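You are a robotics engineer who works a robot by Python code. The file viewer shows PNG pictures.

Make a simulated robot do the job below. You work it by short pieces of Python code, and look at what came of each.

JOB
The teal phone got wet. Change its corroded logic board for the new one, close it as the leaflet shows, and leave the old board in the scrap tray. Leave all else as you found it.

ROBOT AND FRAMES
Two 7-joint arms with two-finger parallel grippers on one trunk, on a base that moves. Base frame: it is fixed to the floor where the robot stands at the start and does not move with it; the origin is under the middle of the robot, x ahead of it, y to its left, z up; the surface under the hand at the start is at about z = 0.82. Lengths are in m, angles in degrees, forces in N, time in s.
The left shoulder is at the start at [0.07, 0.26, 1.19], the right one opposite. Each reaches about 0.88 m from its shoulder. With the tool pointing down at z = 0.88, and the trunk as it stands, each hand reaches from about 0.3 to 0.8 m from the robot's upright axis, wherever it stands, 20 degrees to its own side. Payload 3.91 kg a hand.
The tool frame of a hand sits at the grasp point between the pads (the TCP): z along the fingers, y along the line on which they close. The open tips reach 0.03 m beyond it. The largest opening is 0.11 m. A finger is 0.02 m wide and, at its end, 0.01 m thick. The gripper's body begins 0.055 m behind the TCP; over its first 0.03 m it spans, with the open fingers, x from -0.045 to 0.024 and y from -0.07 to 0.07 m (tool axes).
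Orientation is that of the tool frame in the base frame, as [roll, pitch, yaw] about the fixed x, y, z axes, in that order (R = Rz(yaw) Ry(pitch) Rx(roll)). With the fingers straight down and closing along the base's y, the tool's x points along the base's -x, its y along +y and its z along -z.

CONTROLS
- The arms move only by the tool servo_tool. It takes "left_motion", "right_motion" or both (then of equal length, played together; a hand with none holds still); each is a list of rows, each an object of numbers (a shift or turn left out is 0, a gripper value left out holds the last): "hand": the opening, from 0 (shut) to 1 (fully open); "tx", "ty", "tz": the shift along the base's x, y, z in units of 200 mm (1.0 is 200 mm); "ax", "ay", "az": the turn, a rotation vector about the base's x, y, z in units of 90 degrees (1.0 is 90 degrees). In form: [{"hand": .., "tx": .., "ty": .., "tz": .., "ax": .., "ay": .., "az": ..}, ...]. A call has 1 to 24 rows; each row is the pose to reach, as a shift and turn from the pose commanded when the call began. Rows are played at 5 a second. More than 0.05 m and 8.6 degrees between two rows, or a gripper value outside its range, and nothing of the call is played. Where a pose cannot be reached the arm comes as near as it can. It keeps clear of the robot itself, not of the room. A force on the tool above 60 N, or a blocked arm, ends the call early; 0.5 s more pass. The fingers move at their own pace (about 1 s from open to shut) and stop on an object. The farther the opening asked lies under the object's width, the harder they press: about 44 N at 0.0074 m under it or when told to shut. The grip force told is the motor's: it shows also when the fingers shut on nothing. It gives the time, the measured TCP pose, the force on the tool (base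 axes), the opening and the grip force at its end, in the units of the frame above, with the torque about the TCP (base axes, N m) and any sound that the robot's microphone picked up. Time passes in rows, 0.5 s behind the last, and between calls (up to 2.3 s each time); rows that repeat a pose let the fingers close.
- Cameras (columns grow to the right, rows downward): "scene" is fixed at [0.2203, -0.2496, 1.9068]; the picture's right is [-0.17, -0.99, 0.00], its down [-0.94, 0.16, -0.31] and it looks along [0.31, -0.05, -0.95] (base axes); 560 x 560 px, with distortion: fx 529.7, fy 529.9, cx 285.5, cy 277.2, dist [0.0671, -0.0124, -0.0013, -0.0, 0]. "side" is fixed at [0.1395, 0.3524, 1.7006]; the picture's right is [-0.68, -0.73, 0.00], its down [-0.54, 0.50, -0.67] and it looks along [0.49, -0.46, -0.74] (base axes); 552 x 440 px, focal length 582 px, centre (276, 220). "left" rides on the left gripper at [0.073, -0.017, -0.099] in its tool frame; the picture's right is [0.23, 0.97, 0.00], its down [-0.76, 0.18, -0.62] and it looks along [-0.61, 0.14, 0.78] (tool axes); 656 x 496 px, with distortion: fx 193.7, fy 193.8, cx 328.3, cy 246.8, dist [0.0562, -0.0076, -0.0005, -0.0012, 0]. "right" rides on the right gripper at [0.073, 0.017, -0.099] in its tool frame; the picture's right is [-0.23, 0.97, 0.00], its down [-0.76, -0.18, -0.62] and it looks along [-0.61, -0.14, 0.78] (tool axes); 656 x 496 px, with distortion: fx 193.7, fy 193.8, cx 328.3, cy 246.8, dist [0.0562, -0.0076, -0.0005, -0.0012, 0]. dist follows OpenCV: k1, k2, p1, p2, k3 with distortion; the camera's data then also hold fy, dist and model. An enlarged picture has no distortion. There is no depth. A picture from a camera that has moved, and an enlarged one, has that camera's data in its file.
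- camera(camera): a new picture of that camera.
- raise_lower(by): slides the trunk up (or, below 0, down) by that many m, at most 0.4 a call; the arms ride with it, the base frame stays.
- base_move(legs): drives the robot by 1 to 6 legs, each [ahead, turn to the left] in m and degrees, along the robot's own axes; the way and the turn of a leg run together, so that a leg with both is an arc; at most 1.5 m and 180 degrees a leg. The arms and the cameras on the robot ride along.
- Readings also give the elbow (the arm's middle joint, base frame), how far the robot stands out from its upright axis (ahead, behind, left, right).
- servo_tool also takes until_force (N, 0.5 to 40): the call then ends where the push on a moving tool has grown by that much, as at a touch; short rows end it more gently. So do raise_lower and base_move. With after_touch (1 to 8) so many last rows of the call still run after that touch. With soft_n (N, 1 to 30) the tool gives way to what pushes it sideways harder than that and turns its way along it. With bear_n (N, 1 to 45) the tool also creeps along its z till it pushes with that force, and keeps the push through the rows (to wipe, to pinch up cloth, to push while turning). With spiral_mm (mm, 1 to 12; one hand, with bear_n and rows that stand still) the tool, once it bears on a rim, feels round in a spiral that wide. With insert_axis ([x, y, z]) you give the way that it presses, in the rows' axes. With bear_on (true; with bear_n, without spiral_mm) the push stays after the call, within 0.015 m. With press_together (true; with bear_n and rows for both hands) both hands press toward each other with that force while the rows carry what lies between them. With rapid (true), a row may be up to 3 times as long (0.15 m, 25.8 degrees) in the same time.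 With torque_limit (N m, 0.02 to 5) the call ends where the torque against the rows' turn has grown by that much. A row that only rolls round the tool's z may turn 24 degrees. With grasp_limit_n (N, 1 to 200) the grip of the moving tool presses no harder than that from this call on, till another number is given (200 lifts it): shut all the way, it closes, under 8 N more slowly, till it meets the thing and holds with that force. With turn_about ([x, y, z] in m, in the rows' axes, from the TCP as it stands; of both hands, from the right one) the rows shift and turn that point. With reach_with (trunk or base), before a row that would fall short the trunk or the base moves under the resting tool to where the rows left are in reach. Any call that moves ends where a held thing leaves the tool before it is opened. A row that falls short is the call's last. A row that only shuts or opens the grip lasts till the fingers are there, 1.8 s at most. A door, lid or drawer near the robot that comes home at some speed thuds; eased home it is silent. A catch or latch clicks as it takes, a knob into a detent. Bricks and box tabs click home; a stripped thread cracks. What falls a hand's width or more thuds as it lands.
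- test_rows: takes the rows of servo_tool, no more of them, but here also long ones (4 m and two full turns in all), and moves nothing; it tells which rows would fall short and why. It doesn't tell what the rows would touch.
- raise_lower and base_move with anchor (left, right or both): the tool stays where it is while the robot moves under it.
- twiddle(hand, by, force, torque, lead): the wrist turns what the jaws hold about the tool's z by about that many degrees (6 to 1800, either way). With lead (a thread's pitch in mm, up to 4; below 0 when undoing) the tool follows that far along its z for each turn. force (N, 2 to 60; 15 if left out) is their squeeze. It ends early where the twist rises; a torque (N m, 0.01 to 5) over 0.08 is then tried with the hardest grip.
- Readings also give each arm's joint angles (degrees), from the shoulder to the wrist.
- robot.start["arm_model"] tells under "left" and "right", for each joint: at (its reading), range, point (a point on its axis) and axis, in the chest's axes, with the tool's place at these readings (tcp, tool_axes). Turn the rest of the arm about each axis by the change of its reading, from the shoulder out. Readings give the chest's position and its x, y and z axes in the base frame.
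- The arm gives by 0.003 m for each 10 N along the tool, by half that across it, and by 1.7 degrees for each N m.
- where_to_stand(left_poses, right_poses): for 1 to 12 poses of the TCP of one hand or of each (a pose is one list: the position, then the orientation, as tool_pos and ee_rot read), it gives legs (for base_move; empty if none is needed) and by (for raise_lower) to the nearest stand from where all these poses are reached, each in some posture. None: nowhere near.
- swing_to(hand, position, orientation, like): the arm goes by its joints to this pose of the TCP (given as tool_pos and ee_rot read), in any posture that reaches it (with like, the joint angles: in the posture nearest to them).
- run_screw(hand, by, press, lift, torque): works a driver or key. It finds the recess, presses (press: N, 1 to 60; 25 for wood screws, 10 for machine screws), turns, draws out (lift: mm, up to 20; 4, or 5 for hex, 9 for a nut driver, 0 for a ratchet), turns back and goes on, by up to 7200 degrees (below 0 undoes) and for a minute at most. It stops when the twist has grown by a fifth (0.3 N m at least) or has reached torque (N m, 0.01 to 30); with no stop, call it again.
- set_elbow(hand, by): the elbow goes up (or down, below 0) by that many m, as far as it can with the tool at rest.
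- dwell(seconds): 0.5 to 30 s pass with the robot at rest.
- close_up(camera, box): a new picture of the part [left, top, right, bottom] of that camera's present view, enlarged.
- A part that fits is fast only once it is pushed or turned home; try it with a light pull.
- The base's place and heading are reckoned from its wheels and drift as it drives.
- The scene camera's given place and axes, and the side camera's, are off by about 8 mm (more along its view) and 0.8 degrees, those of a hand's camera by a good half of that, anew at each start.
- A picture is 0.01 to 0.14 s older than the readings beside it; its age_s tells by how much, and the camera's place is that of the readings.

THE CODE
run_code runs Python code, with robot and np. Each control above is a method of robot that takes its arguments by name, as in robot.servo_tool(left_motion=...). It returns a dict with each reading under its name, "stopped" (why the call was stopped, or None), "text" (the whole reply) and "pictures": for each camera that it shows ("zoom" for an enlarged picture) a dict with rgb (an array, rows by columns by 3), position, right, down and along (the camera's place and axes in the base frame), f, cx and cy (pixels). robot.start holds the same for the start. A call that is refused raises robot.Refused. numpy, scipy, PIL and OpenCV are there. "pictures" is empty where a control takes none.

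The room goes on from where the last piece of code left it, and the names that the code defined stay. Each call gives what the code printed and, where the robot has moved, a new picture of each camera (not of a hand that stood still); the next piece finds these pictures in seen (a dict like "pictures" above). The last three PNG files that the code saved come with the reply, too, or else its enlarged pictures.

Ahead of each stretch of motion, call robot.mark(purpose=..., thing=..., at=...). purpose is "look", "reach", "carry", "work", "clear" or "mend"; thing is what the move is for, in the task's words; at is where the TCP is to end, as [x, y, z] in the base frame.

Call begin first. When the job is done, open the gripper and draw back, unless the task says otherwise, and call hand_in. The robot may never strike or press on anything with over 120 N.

Request:
begin()

```text
The code runs in /workdir/runs/start0.
time_s: 0.0
left_tool_pos: [0.5225, 0.3279, 1.0721]
left_ee_rot: [-180.0, 0.0, 180.0]
left_wrist_force: [0.4, 0.5, -0.5]
left_ft_torque: [0.02, 0.02, -0.03]
left_finger_gap: 0.1099
left_gripper_force: 0.0
left_joint angles: [122.4, 40.1, -114.0, 100.5, -83.6, 23.5, 146.5]
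left_elbow: [0.336, 0.4842, 1.3433]
right_tool_pos: [0.6034, -0.2254, 1.0816]
right_ee_rot: [179.9, 0.0, 180.0]
right_wrist_force: [0.6, -0.1, -1.1]
right_ft_torque: [0.03, 0.02, 0.02]
right_finger_gap: 0.1099
right_gripper_force: 0.1
right_joint angles: [117.5, 19.7, -113.6, 75.6, -83.6, 28.3, 142.1]
right_elbow: [0.4006, -0.3607, 1.3464]
trunk travel left (down, up): [-0.7, 0.24]
robot x, y, heading: [0.0003, 0.0024, 0.1]
stands out: [0.656, 0.284, 0.562, 0.443]
chest position: [-0.0004, 0.0002, 1.1895]
chest axes: [[1.0, 0.0, -0.0002], [0.0, 1.0, -0.0001], [0.0002, 0.0001, 1.0]]
at 0 s; pictures: scene, right, left, side
```

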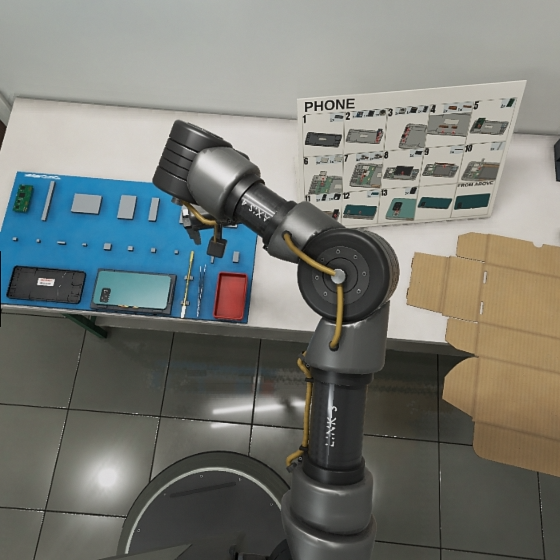

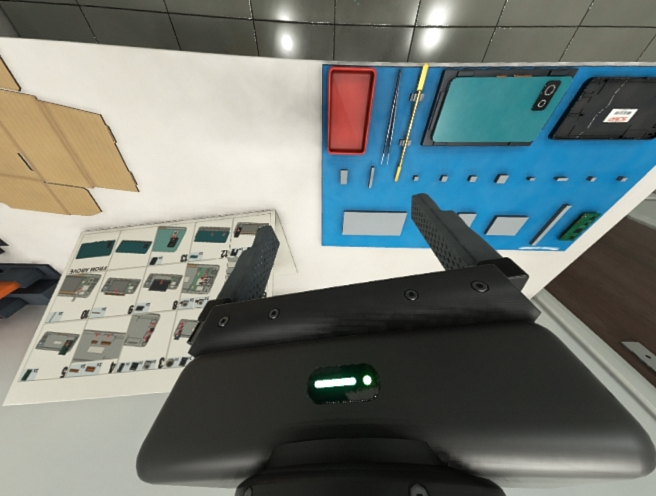

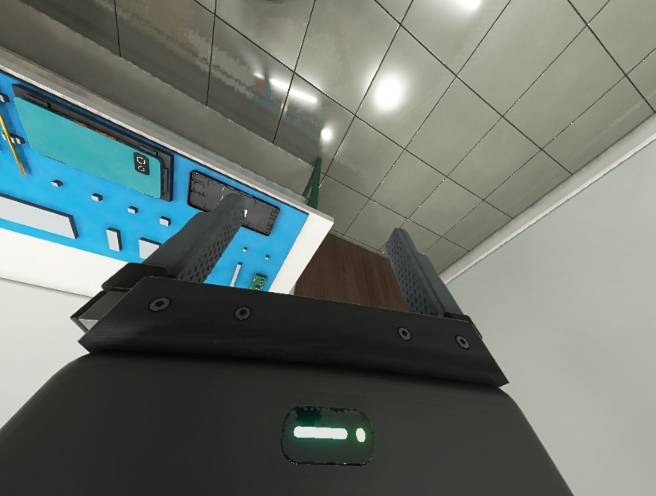

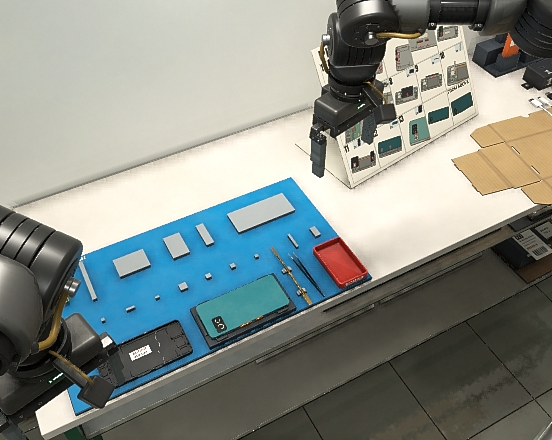

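```python
from PIL import Image
import cv2
def save(p,name):
    Image.fromarray(np.asarray(p['rgb']).astype(np.uint8)).save(name)
def cu(cam,box,name=None):
    r=robot.close_up(camera=cam,box=box)
    p=r['pictures']['zoom']
    if name: save(p,name)
    return p
p=cu('scene',[290,75,530,235],'a.png'); print(p['rgb'].shape, {k:v for k,v in p.items() if k!='rgb'})
p=cu('scene',[0,160,260,330],'b.png')
p=cu('side',[60,170,380,420],'c.png')
print(robot.start.keys())
print(robot.start['arm_model'])
```

```text
(560, 560, 3) {'position': array([ 0.2203, -0.2496,  1.9068]), 'right': array([-0.1687, -0.9857,  0.    ]), 'down': array([-0.9371,  0.1604, -0.31  ]), 'along': array([ 0.3056, -0.0523, -0.9507]), 'f': 1253.3, 'cx': -10.7, 'cy': 565.5, 'age_s': 0.033}
dict_keys(['stopped', 'text', 'time_s', 'left_tool_pos', 'left_ee_rot', 'left_wrist_force', 'left_ft_torque', 'left_finger_gap', 'left_gripper_force', 'left_joint angles', 'left_elbow', 'right_tool_pos', 'right_ee_rot', 'right_wrist_force', 'right_ft_torque', 'right_finger_gap', 'right_gripper_force', 'right_joint angles', 'right_elbow', 'trunk travel left (down, up)', 'robot x, y, heading', 'stands out', 'chest position', 'chest axes', 'pictures', 'arm_model'])
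{'left': {'at': [122.43, 40.07, -113.98, 100.46, -83.65, 23.5, 146.53], 'range': [[-66.0, 170.0], [-23.0, 147.0], [-147.0, 147.0], [2.0, 144.0], [-84.0, 84.0], [-115.0, 115.0], [-172.0, 172.0]], 'point': [[0.0698, 0.1877, 0.0001], [0.0698, 0.2601, 0.0001], [0.1431, 0.3331, 0.0467], [0.3363, 0.482, 0.1546], [0.4958, 0.311, 0.1434], [0.5216, 0.328, 0.0723], [0.5216, 0.328, 0.0173]], 'axis': [[0.0, -1.0, -0.0001], [-0.5365, -0.0001, 0.8439], [-0.6458, -0.6437, -0.4106], [0.2694, 0.311, -0.9114], [-0.7648, -0.506, -0.3988], [-0.5518, 0.834, 0.0001], [0.0, -0.0001, 1.0]], 'slides': [False, False, False, False, False, False, False], 'tcp': [0.5216, 0.328, -0.1177], 'tool_axes': [[-1.0, -0.0003, 0.0], [-0.0003, 1.0, 0.0001], [0.0, 0.0001, -1.0]]}, 'right': {'at': [117.5, 19.7, -113.62, 75.58, -83.65, 28.3, 142.08], 'range': [[-66.0, 170.0], [-23.0, 147.0], [-147.0, 147.0], [2.0, 144.0], [-84.0, 84.0], [-115.0, 115.0], [-172.0, 172.0]], 'point': [[0.0698, -0.1879, 0.0001], [0.0698, -0.2602, 0.0001], [0.1646, -0.2985, 0.0494], [0.4, -0.361, 0.158], [0.5729, -0.2034, 0.1501], [0.6019, -0.226, 0.0818], [0.6019, -0.226, 0.0268]], 'axis': [[0.0, -1.0, -0.0001], [0.4619, 0.0001, -0.8869], [0.835, -0.3371, 0.4349], [-0.3035, 0.3771, 0.875], [0.6944, -0.5413, 0.4741], [0.6148, 0.7887, -0.0002], [-0.0002, -0.0002, -1.0]], 'slides': [False, False, False, False, False, False, False], 'tcp': [0.6019, -0.226, -0.1082], 'tool_axes': [[-1.0, 0.0003, 0.0002], [0.0003, 1.0, -0.0002], [-0.0002, -0.0002, -1.0]]}}
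at 0 s; pictures: a.png, b.png, c.png
```

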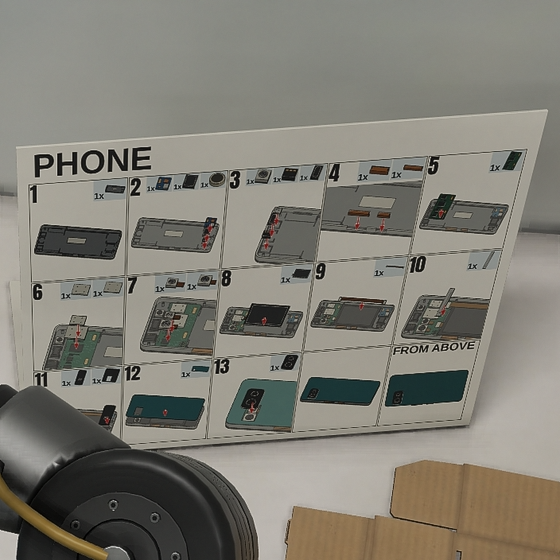

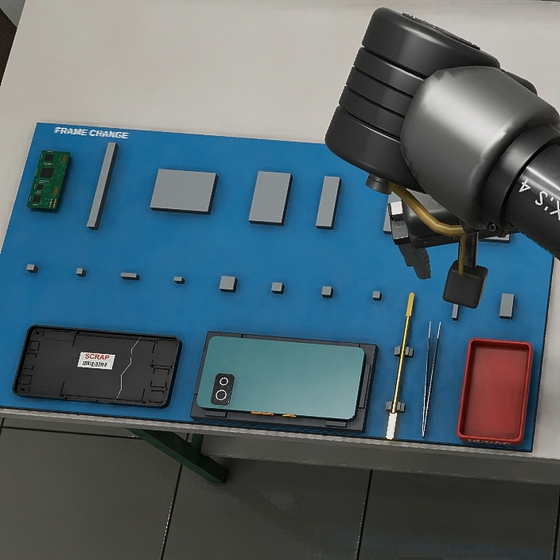

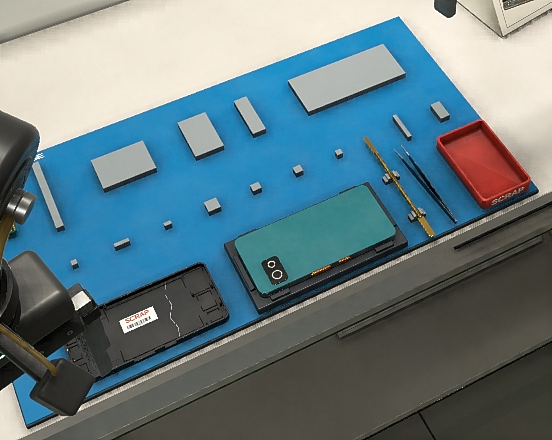

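```python
def cub(cam,box,name,scale=2):
    p=cu(cam,box)
    im=Image.fromarray(np.asarray(p['rgb']).astype(np.uint8))
    im=im.resize((int(im.width*scale),int(im.height*scale)),Image.LANCZOS); im.save(name)
    return p
cub('scene',[298,105,391,198],'a.png')
cub('scene',[370,100,463,193],'b.png')
cub('scene',[425,95,518,188],'c.png')
```

```text
at 0 s; pictures: a.png, b.png, c.png
```

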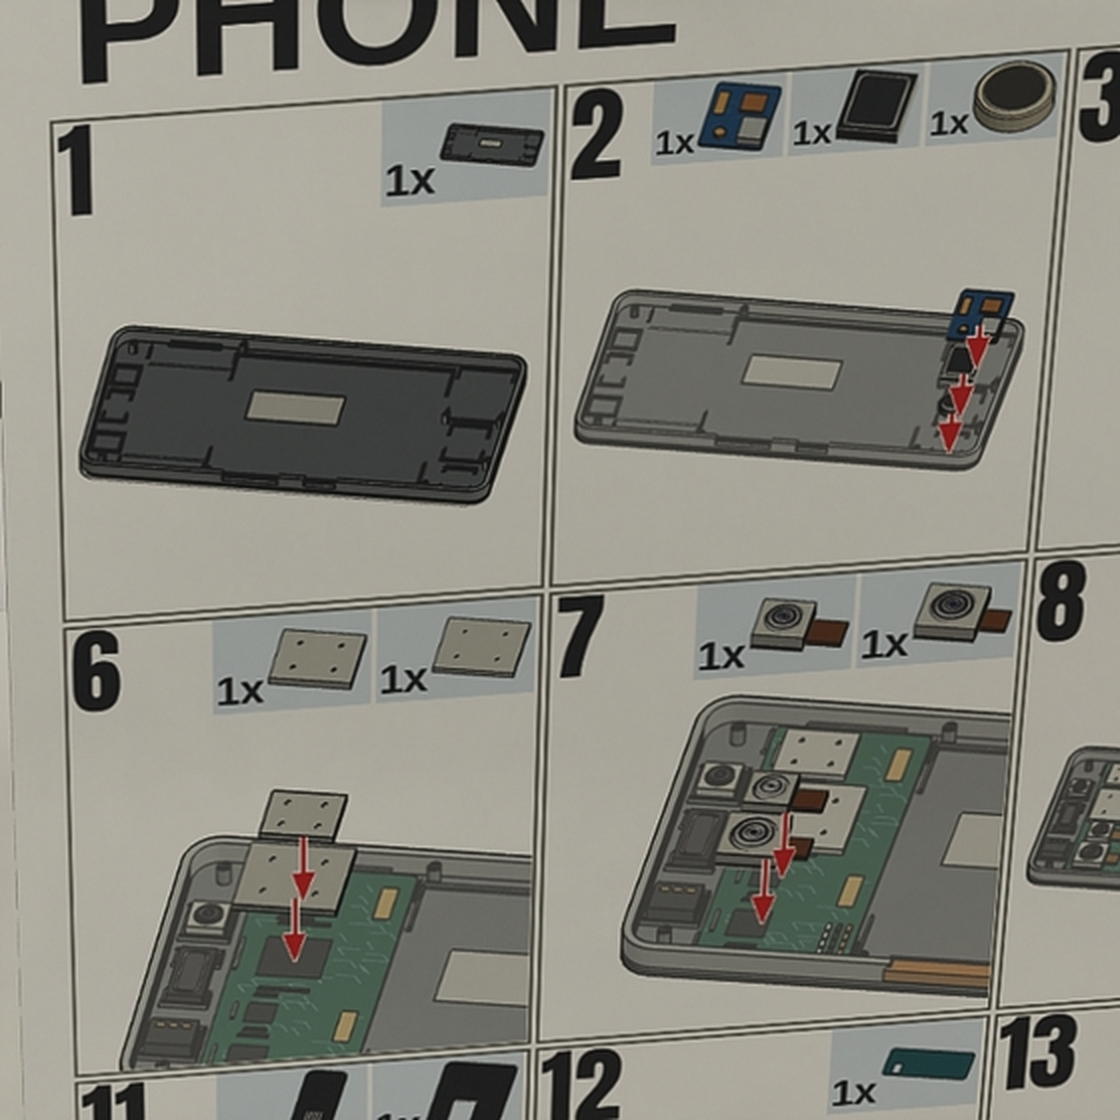

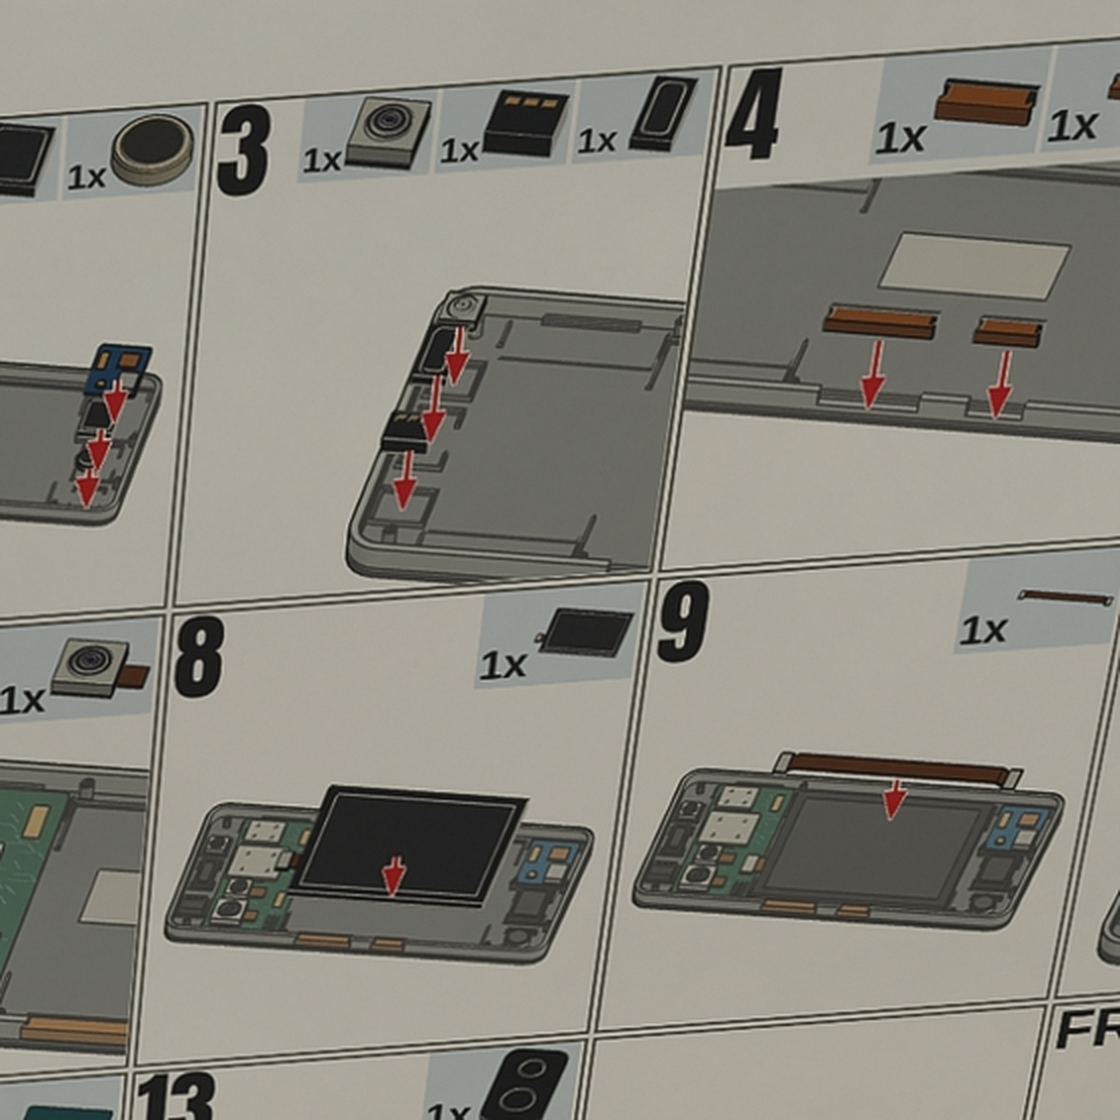

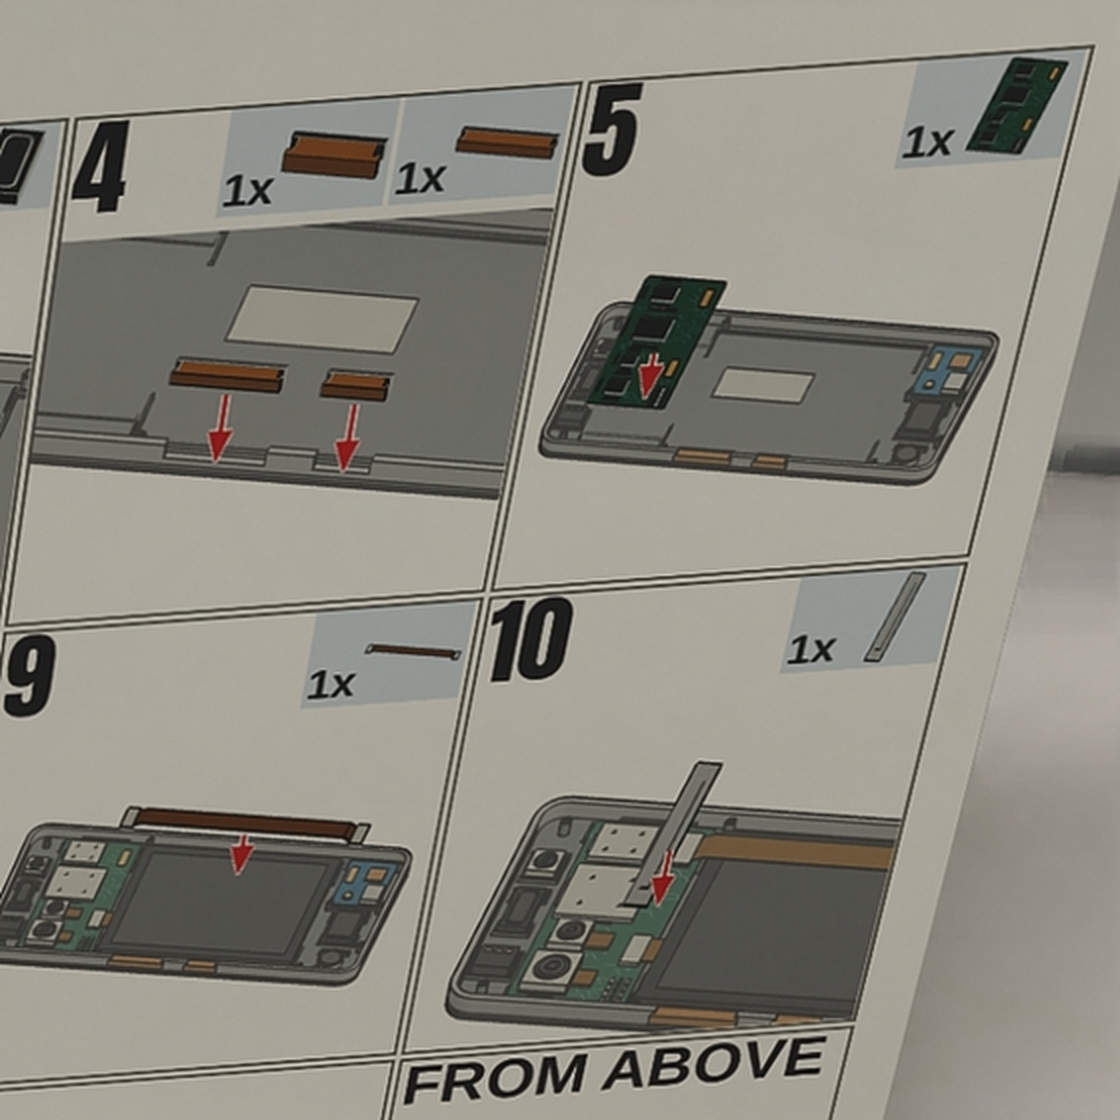

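```python
cub('scene',[298,160,391,253],'a.png')
cub('scene',[375,160,500,240],'b.png')
cub('side',[335,95,435,185],'c.png')
```

```text
at 0 s; pictures: a.png, b.png, c.png
```

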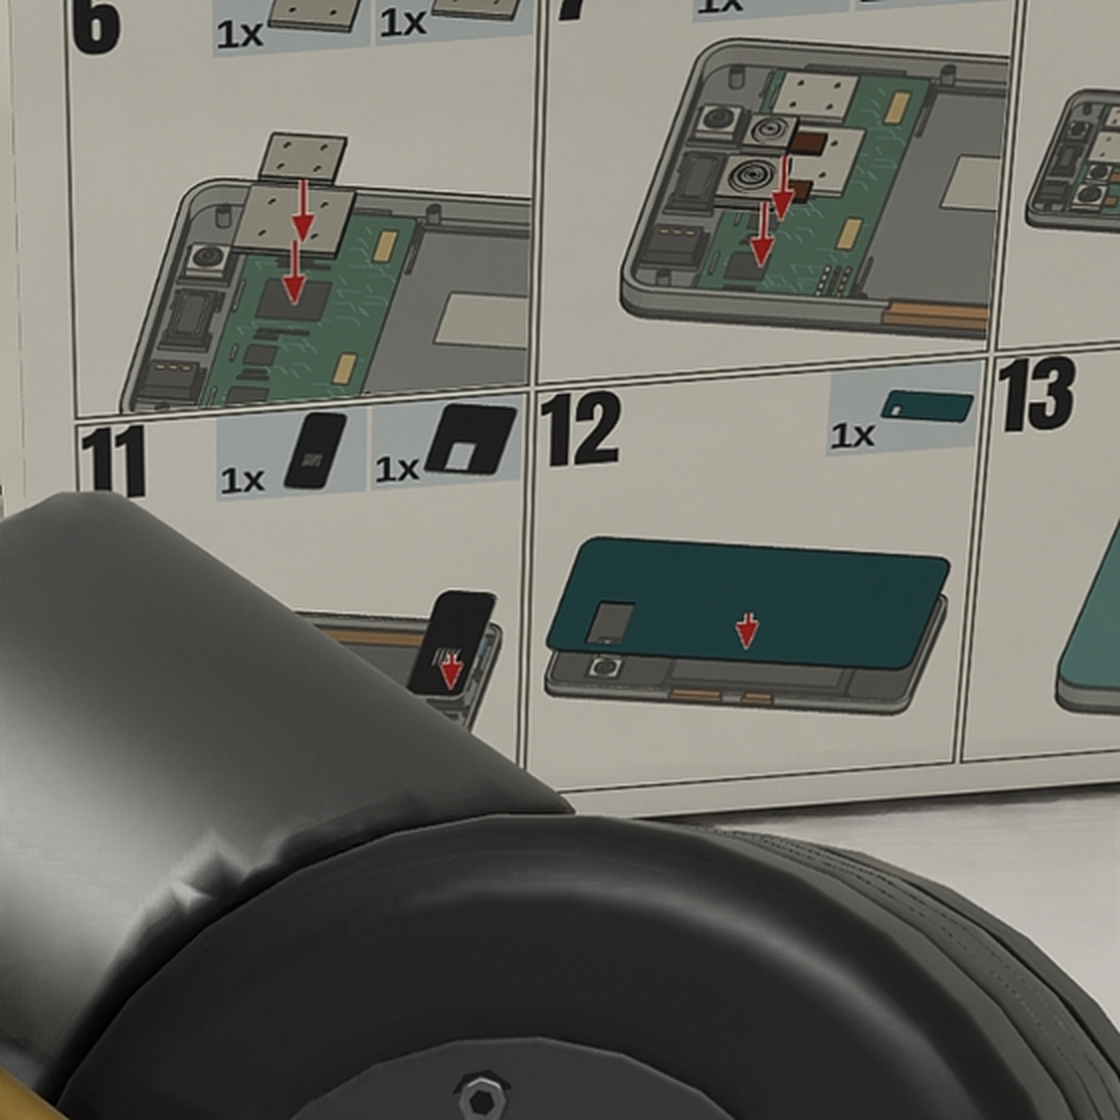

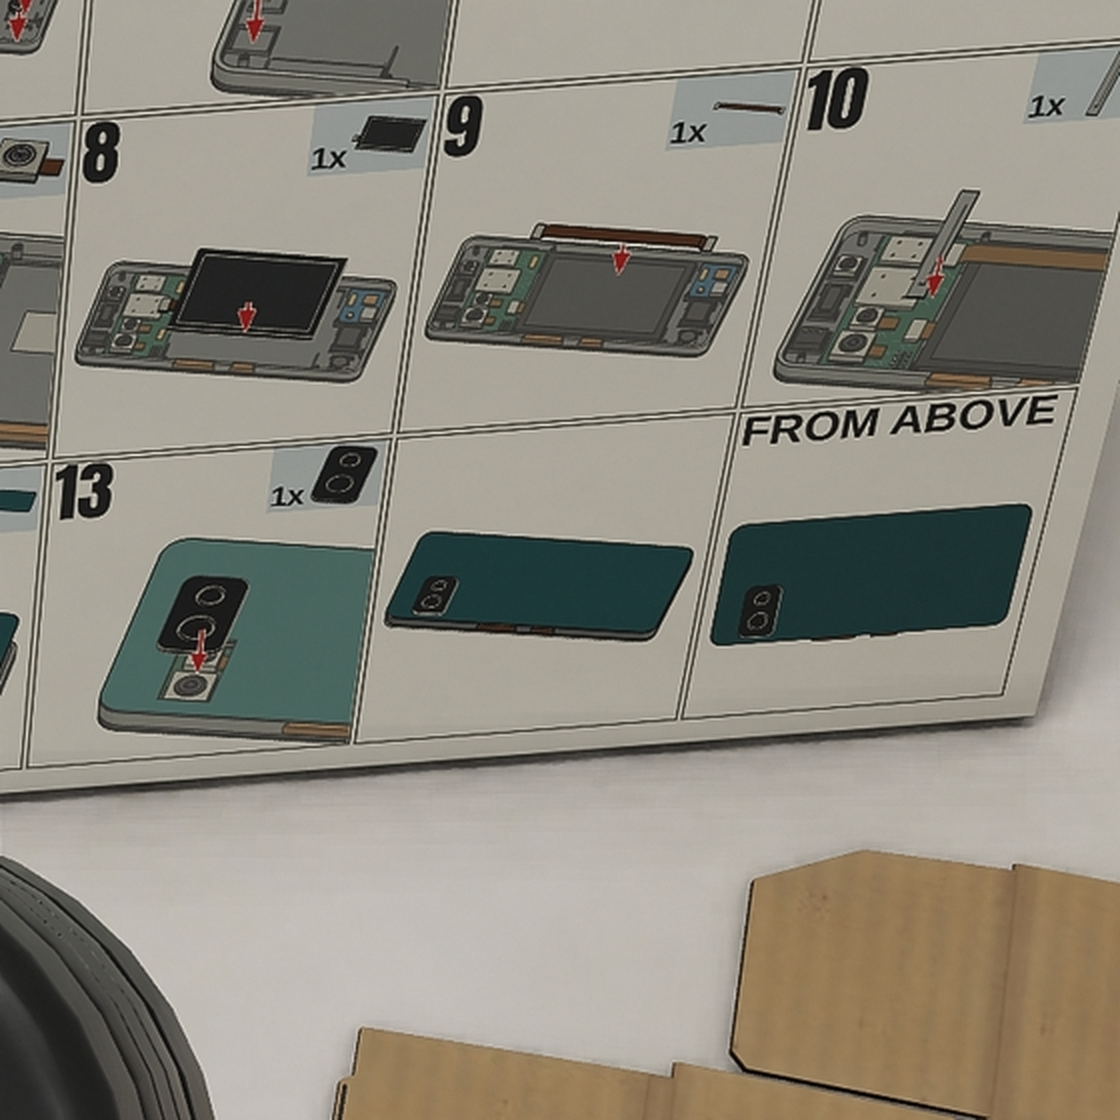

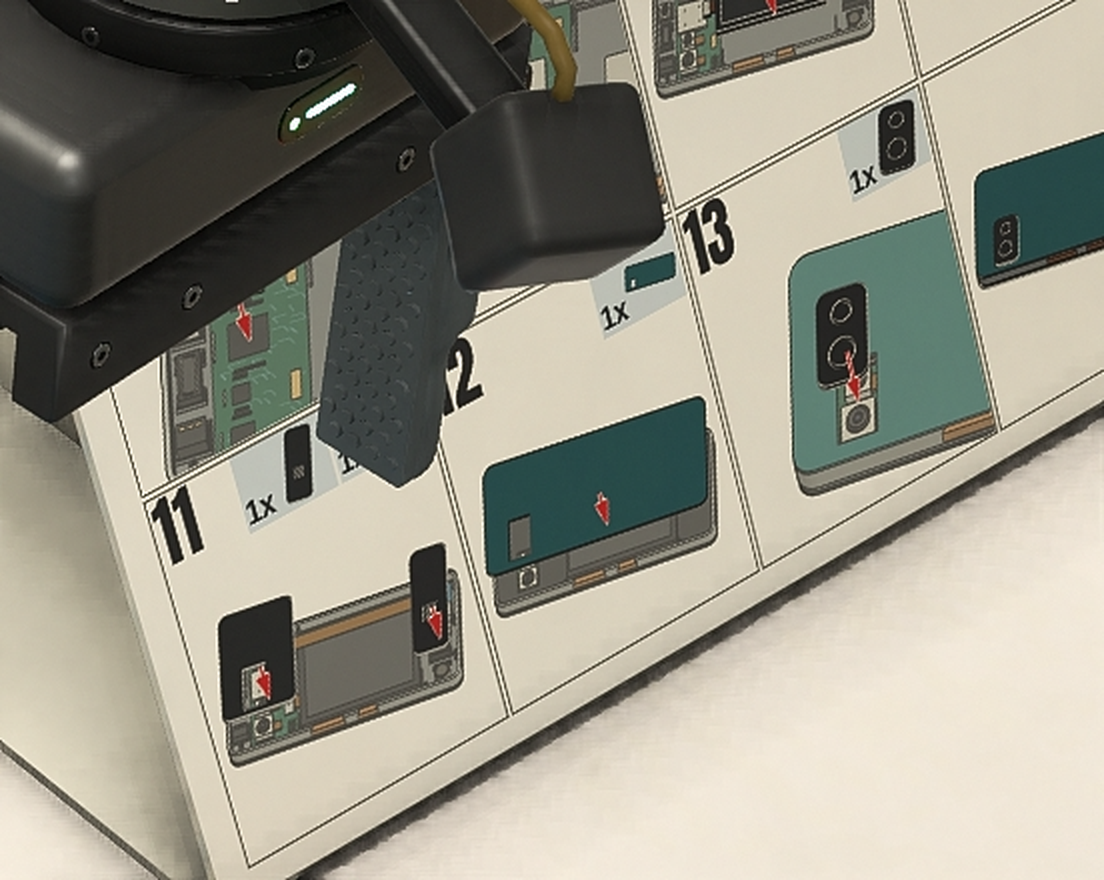

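```python
cub('scene',[85,245,178,338],'a.png')
cub('scene',[160,240,253,333],'b.png')
cub('scene',[0,165,93,258],'c.png')
```

```text
at 0 s; pictures: a.png, b.png, c.png
```

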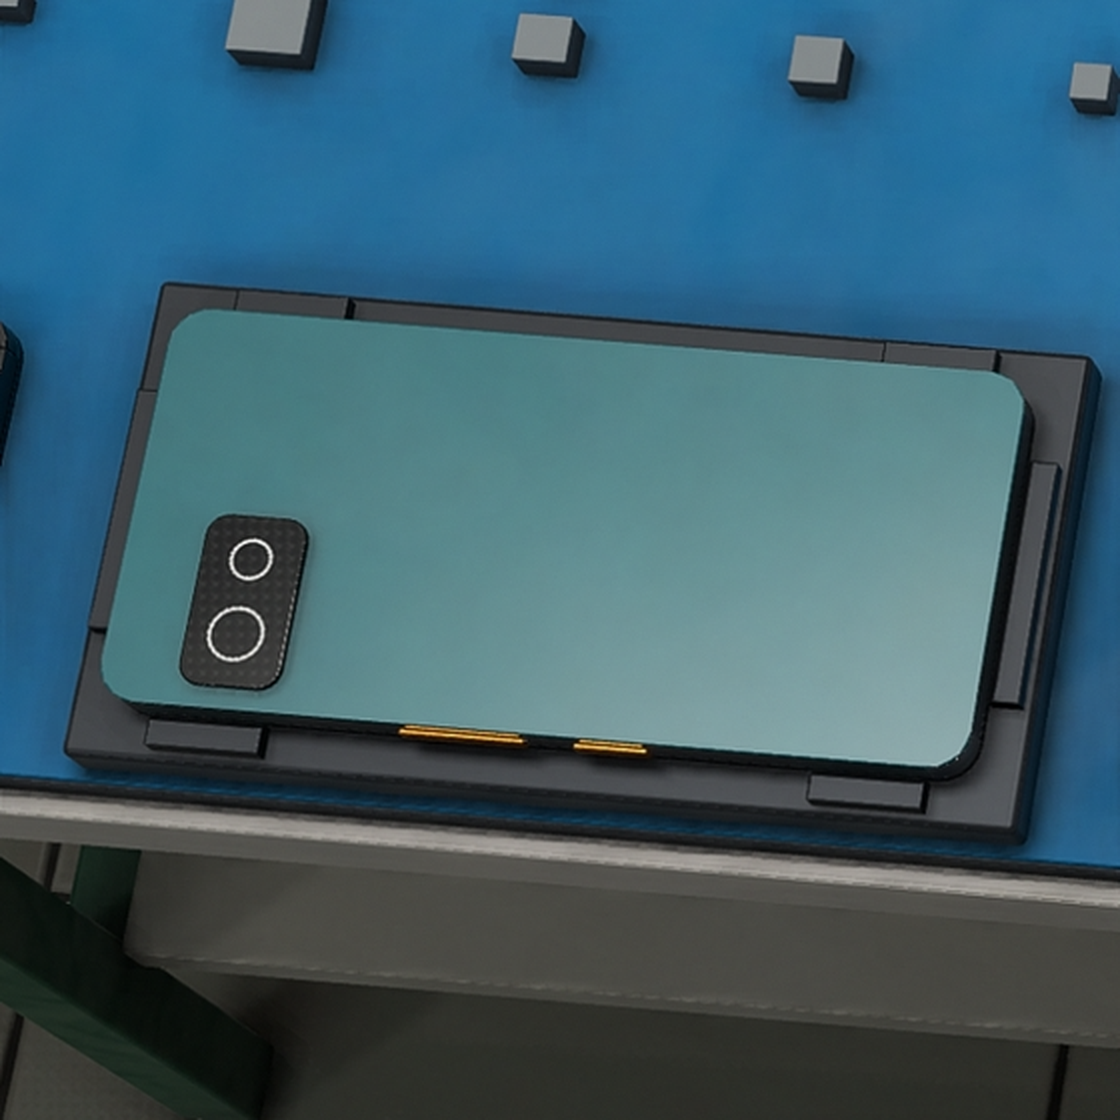

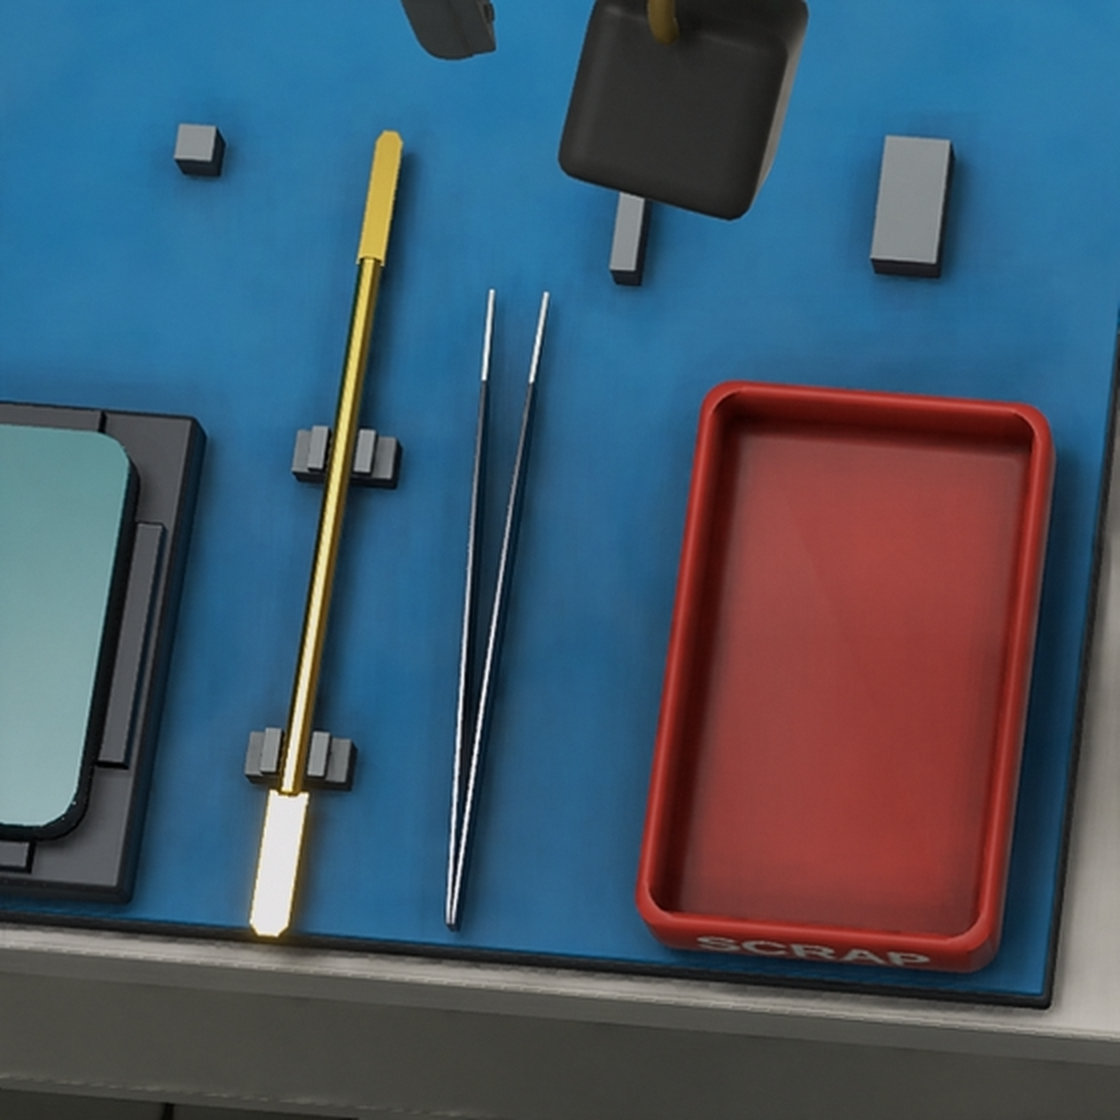

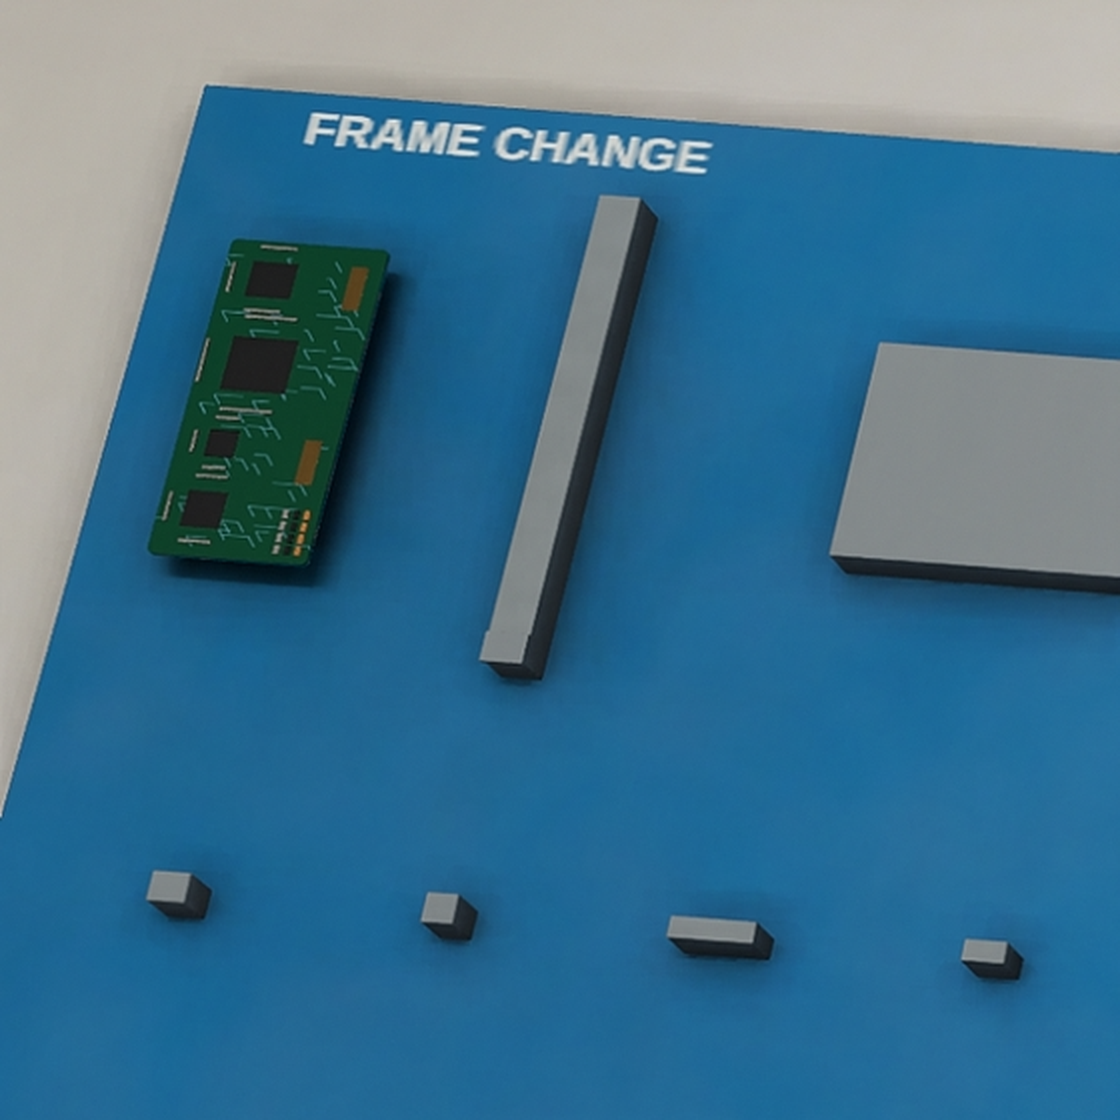

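```python
cub('side',[185,260,305,356],'a.png')
cub('side',[260,220,380,316],'b.png')
cub('right',[410,45,590,181],'c.png')
```

```text
at 0 s; pictures: a.png, b.png, c.png
```

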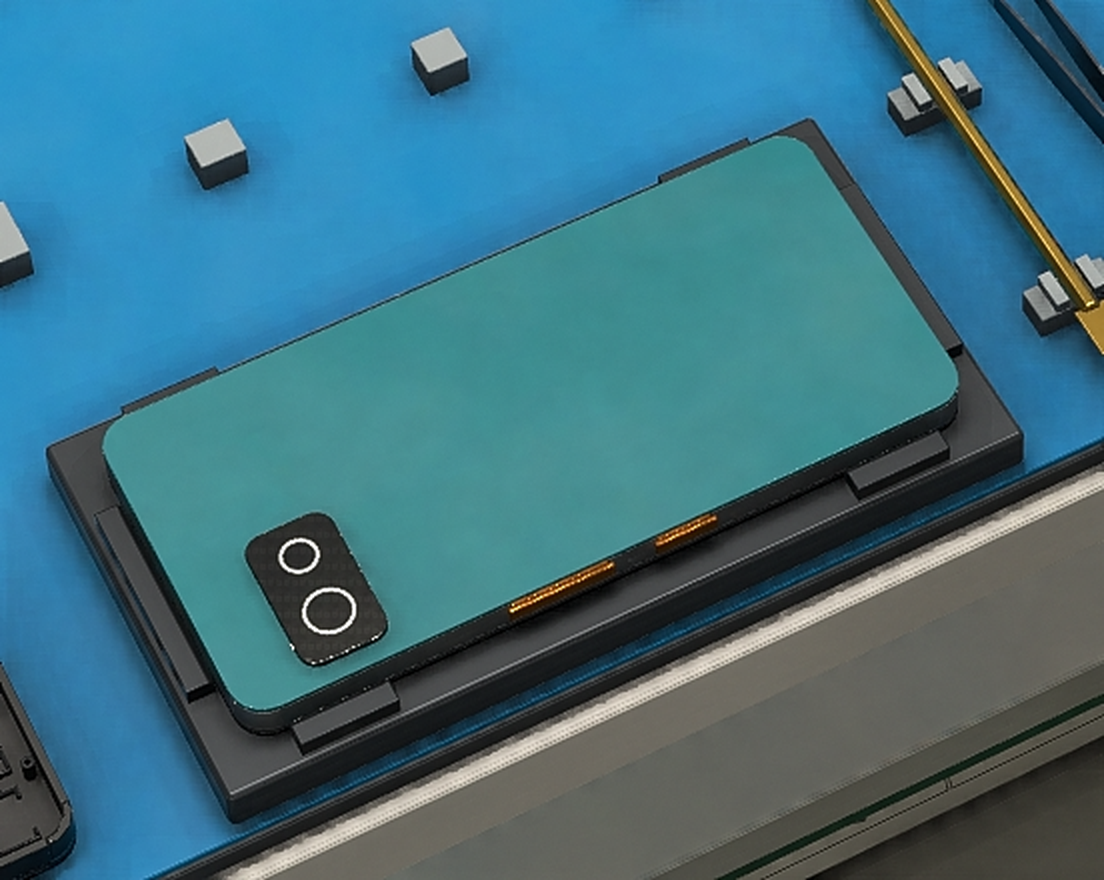

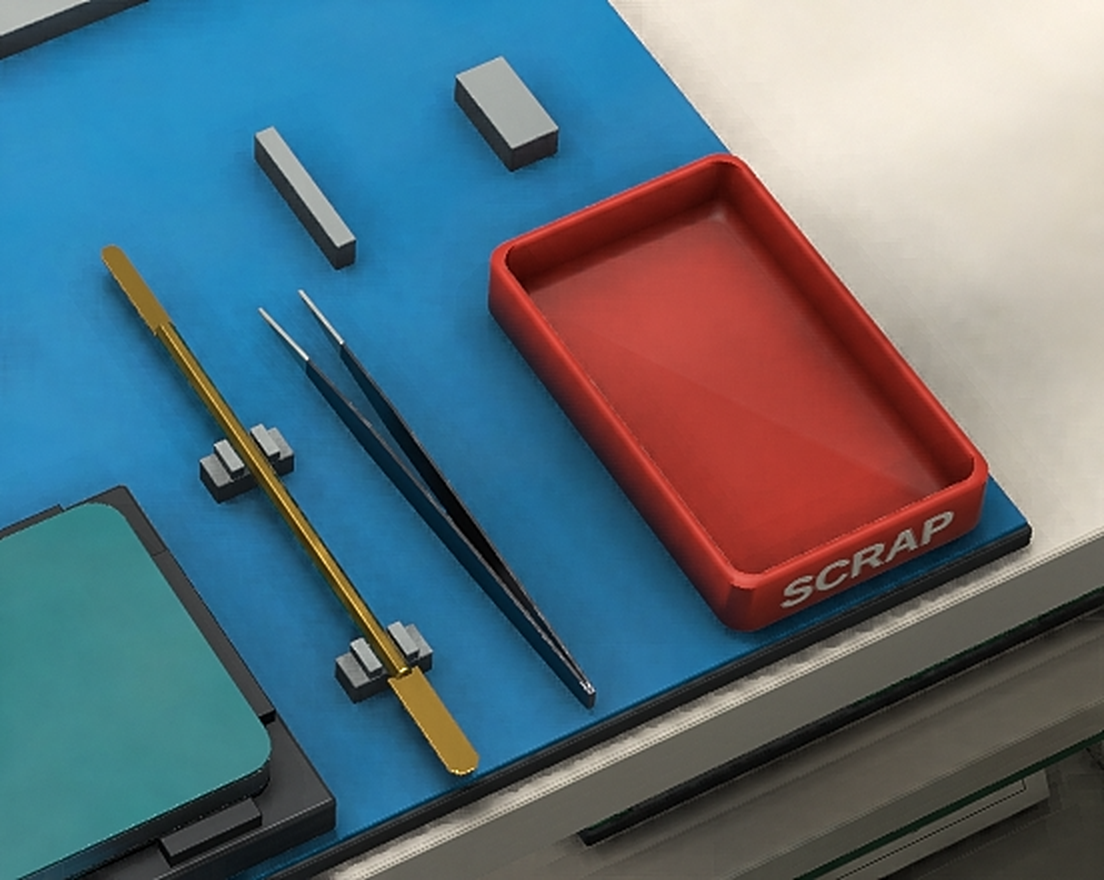

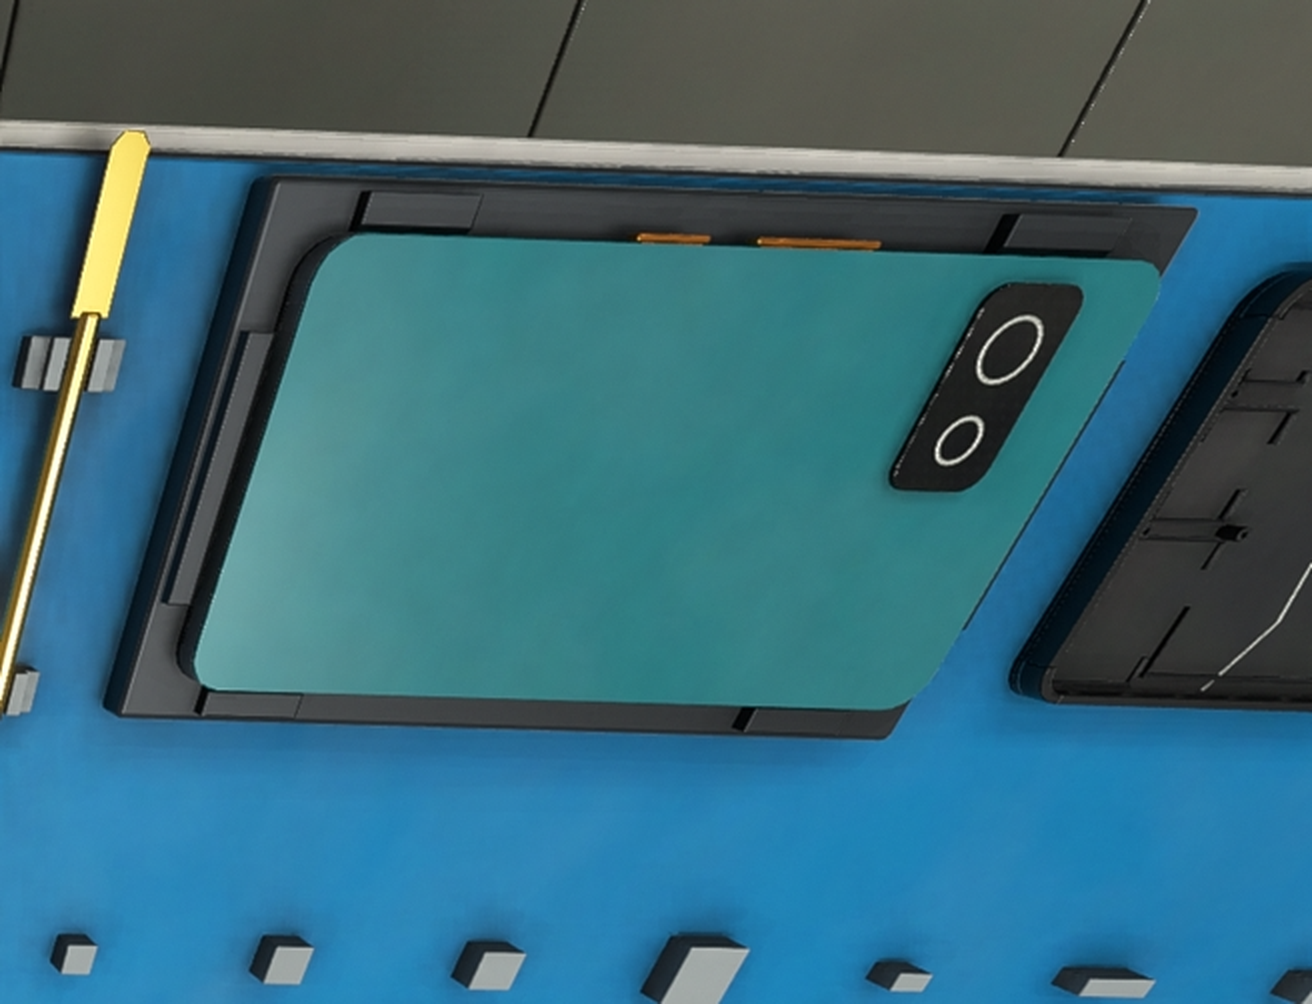

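```python
import time
from scipy.spatial.transform import Rotation as Rot
from scipy.optimize import least_squares
np.set_printoptions(precision=4,suppress=True,linewidth=160)
def ray(p,uv,s=1):
    u=(uv[0]+0.5)/s-0.5; v=(uv[1]+0.5)/s-0.5
    d=np.array(p['along'])+np.array(p['right'])*(u-p['cx'])/p['f']+np.array(p['down'])*(v-p['cy'])/p['f']
    return np.array(p['position'],float),d/np.linalg.norm(d)
def tri(rays):
    A=np.zeros((3,3));b=np.zeros(3)
    for o,d in rays:
        M=np.eye(3)-np.outer(d,d);A+=M;b+=M@o
    X=np.linalg.solve(A,b)
    return X,[np.linalg.norm(np.cross(X-o,d)) for o,d in rays]
def onz(p,uv,z,s=1):
    o,d=ray(p,uv,s);return o+d*(z-o[2])/d[2]
pS=cu('scene',[85,245,178,338]);pD=cu('side',[185,260,305,356]);pR=cu('right',[410,45,590,181])
for p in (pS,pD,pR): print({k:v for k,v in p.items() if k!='rgb'},p['rgb'].shape)
pts={'lensbig':[(236,633),(329,610),(1009,349)],'lenssm':[(251,559),(299,556),(959,440)],
'jigFL':[(163,285),(48,447),None],'jigFR':[(1090,358),(809,119),(119,715)],'jigNR':[(1015,828),(1023,433),(272,178)],'jigNL':[(65,747),(231,797),(1197,209)]}
for k,v in pts.items():
    rs=[ray(p,uv,2) for p,uv in zip((pS,pD,pR),v) if uv]
    print(k,*tri(rs), tri(rs[:2])[0])
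for k,v in robot.start['pictures'].items(): print(k,{a:b for a,b in v.items() if a!='rgb'})
```

```text
{'position': array([ 0.2203, -0.2496,  1.9068]), 'right': array([-0.1687, -0.9857,  0.    ]), 'down': array([-0.9371,  0.1604, -0.31  ]), 'along': array([ 0.3056, -0.0523, -0.9507]), 'f': 3201.8, 'cx': 1204.1, 'cy': 193.4, 'age_s': 0.033} (560, 560, 3)
{'position': array([0.1395, 0.3524, 1.7006]), 'right': array([-0.6796, -0.7336,  0.    ]), 'down': array([-0.5427,  0.5027, -0.6729]), 'along': array([ 0.4936, -0.4573, -0.7397]), 'f': 2667.1, 'cx': 418.1, 'cy': -183.3, 'age_s': 0.043} (440, 552, 3)
{'position': array([ 0.5289, -0.2086,  1.1798]), 'right': array([ 0.2283,  0.9736, -0.0017]), 'down': array([ 0.7614, -0.1774,  0.6235]), 'along': array([ 0.6067, -0.1436, -0.7819]), 'f': 747.4, 'cx': -294.3, 'cy': 738.1, 'age_s': 0.022} (502, 656, 3)
lensbig [0.5913 0.0639 0.8487] [np.float64(0.011901851262767302), np.float64(0.003159770895372209), np.float64(0.010389111195791455)] [0.5797 0.0649 0.863 ]
lenssm [0.6041 0.0604 0.849 ] [np.float64(0.011841953941887976), np.float64(0.00289961045520543), np.float64(0.01036410920899391)] [0.5925 0.0616 0.8628]
jigFL [0.6495 0.0771 0.8511] [np.float64(0.005144987443779492), np.float64(0.005144987443779479)] [0.6495 0.0771 0.8511]
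jigFR [ 0.6186 -0.0832  0.8418] [np.float64(0.011232601756963117), np.float64(0.0015996523545589291), np.float64(0.01027588894534822)] [ 0.6093 -0.081   0.8501]
jigNR [ 0.5377 -0.0618  0.8374] [np.float64(0.011753705222781206), np.float64(0.004024983880616443), np.float64(0.010982801352867973)] [ 0.5269 -0.06    0.8513]
jigNL [0.5798 0.098  0.8359] [np.float64(0.01165797946184746), np.float64(0.0034359144855258296), np.float64(0.010277221518941958)] [0.5681 0.0983 0.8512]
scene {'position': array([ 0.2203, -0.2496,  1.9068]), 'right': array([-0.1687, -0.9857,  0.    ]), 'down': array([-0.9371,  0.1604, -0.31  ]), 'along': array([ 0.3056, -0.0523, -0.9507]), 'f': 529.7, 'cx': 285.5, 'cy': 277.2, 'fy': 529.9, 'dist': array([ 0.0671, -0.0124, -0.0013, -0.    ,  0.    ]), 'model': 'radial', 'age_s': 0.033}
right {'position': array([ 0.5289, -0.2086,  1.1798]), 'right': array([ 0.2283,  0.9736, -0.0017]), 'down': array([ 0.7614, -0.1774,  0.6235]), 'along': array([ 0.6067, -0.1436, -0.7819]), 'f': 193.7, 'cx': 328.3, 'cy': 246.8, 'fy': 193.8, 'dist': array([ 0.0562, -0.0076, -0.0005, -0.0012,  0.    ]), 'model': 'radial', 'age_s': 0.022}
left {'position': array([0.449 , 0.3118, 1.1729]), 'right': array([-0.2278,  0.9737, -0.0005]), 'down': array([0.7609, 0.1784, 0.6239]), 'along': array([ 0.6075,  0.1418, -0.7815]), 'f': 193.7, 'cx': 328.3, 'cy': 246.8, 'fy': 193.8, 'dist': array([ 0.0562, -0.0076, -0.0005, -0.0012,  0.    ]), 'model': 'radial', 'age_s': 0.025}
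side {'position': array([0.1395, 0.3524, 1.7006]), 'right': array([-0.6796, -0.7336,  0.    ]), 'down': array([-0.5427,  0.5027, -0.6729]), 'along': array([ 0.4936, -0.4573, -0.7397]), 'f': 581.9, 'cx': 276.0, 'cy': 220.0, 'age_s': 0.043}
at 0 s; pictures: 017_zoom.png, 018_zoom.png, 019_zoom.png
```

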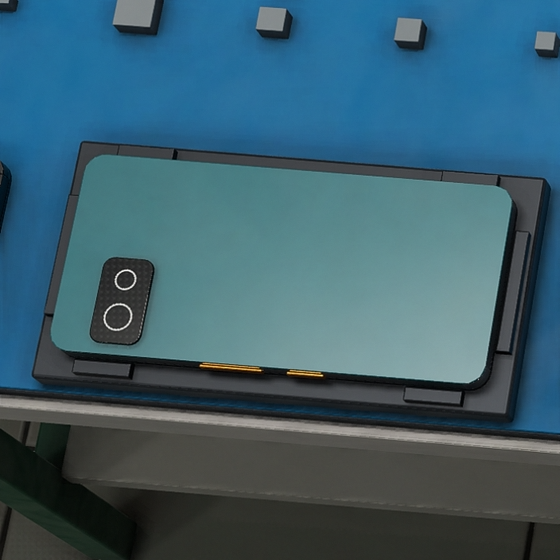

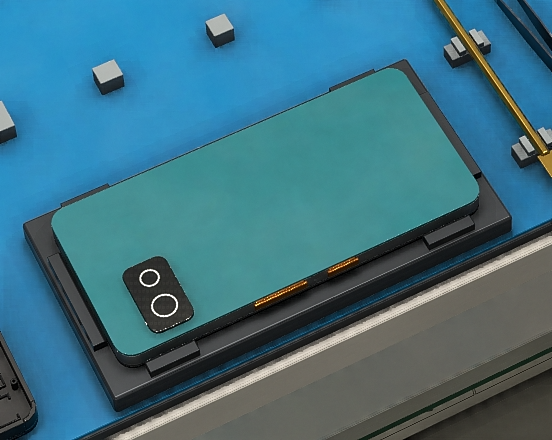

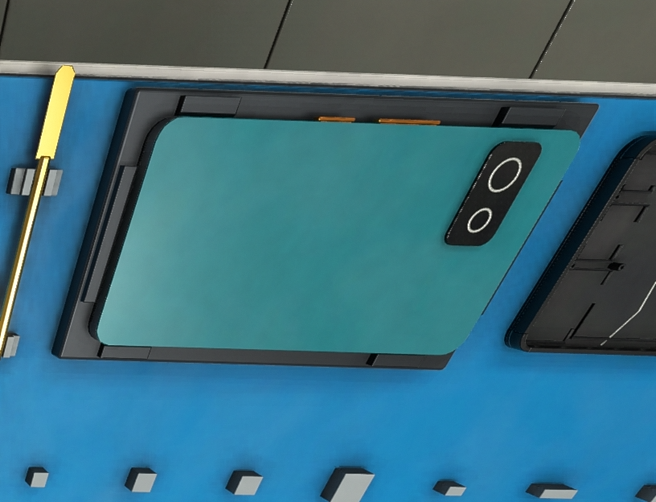

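```python
pL=cub('left',[0,70,200,221],'a.png')
cub('right',[170,170,540,330],'b.png')
cub('side',[290,90,380,190],'c.png')
```

```text
at 0 s; pictures: a.png, b.png, c.png
```

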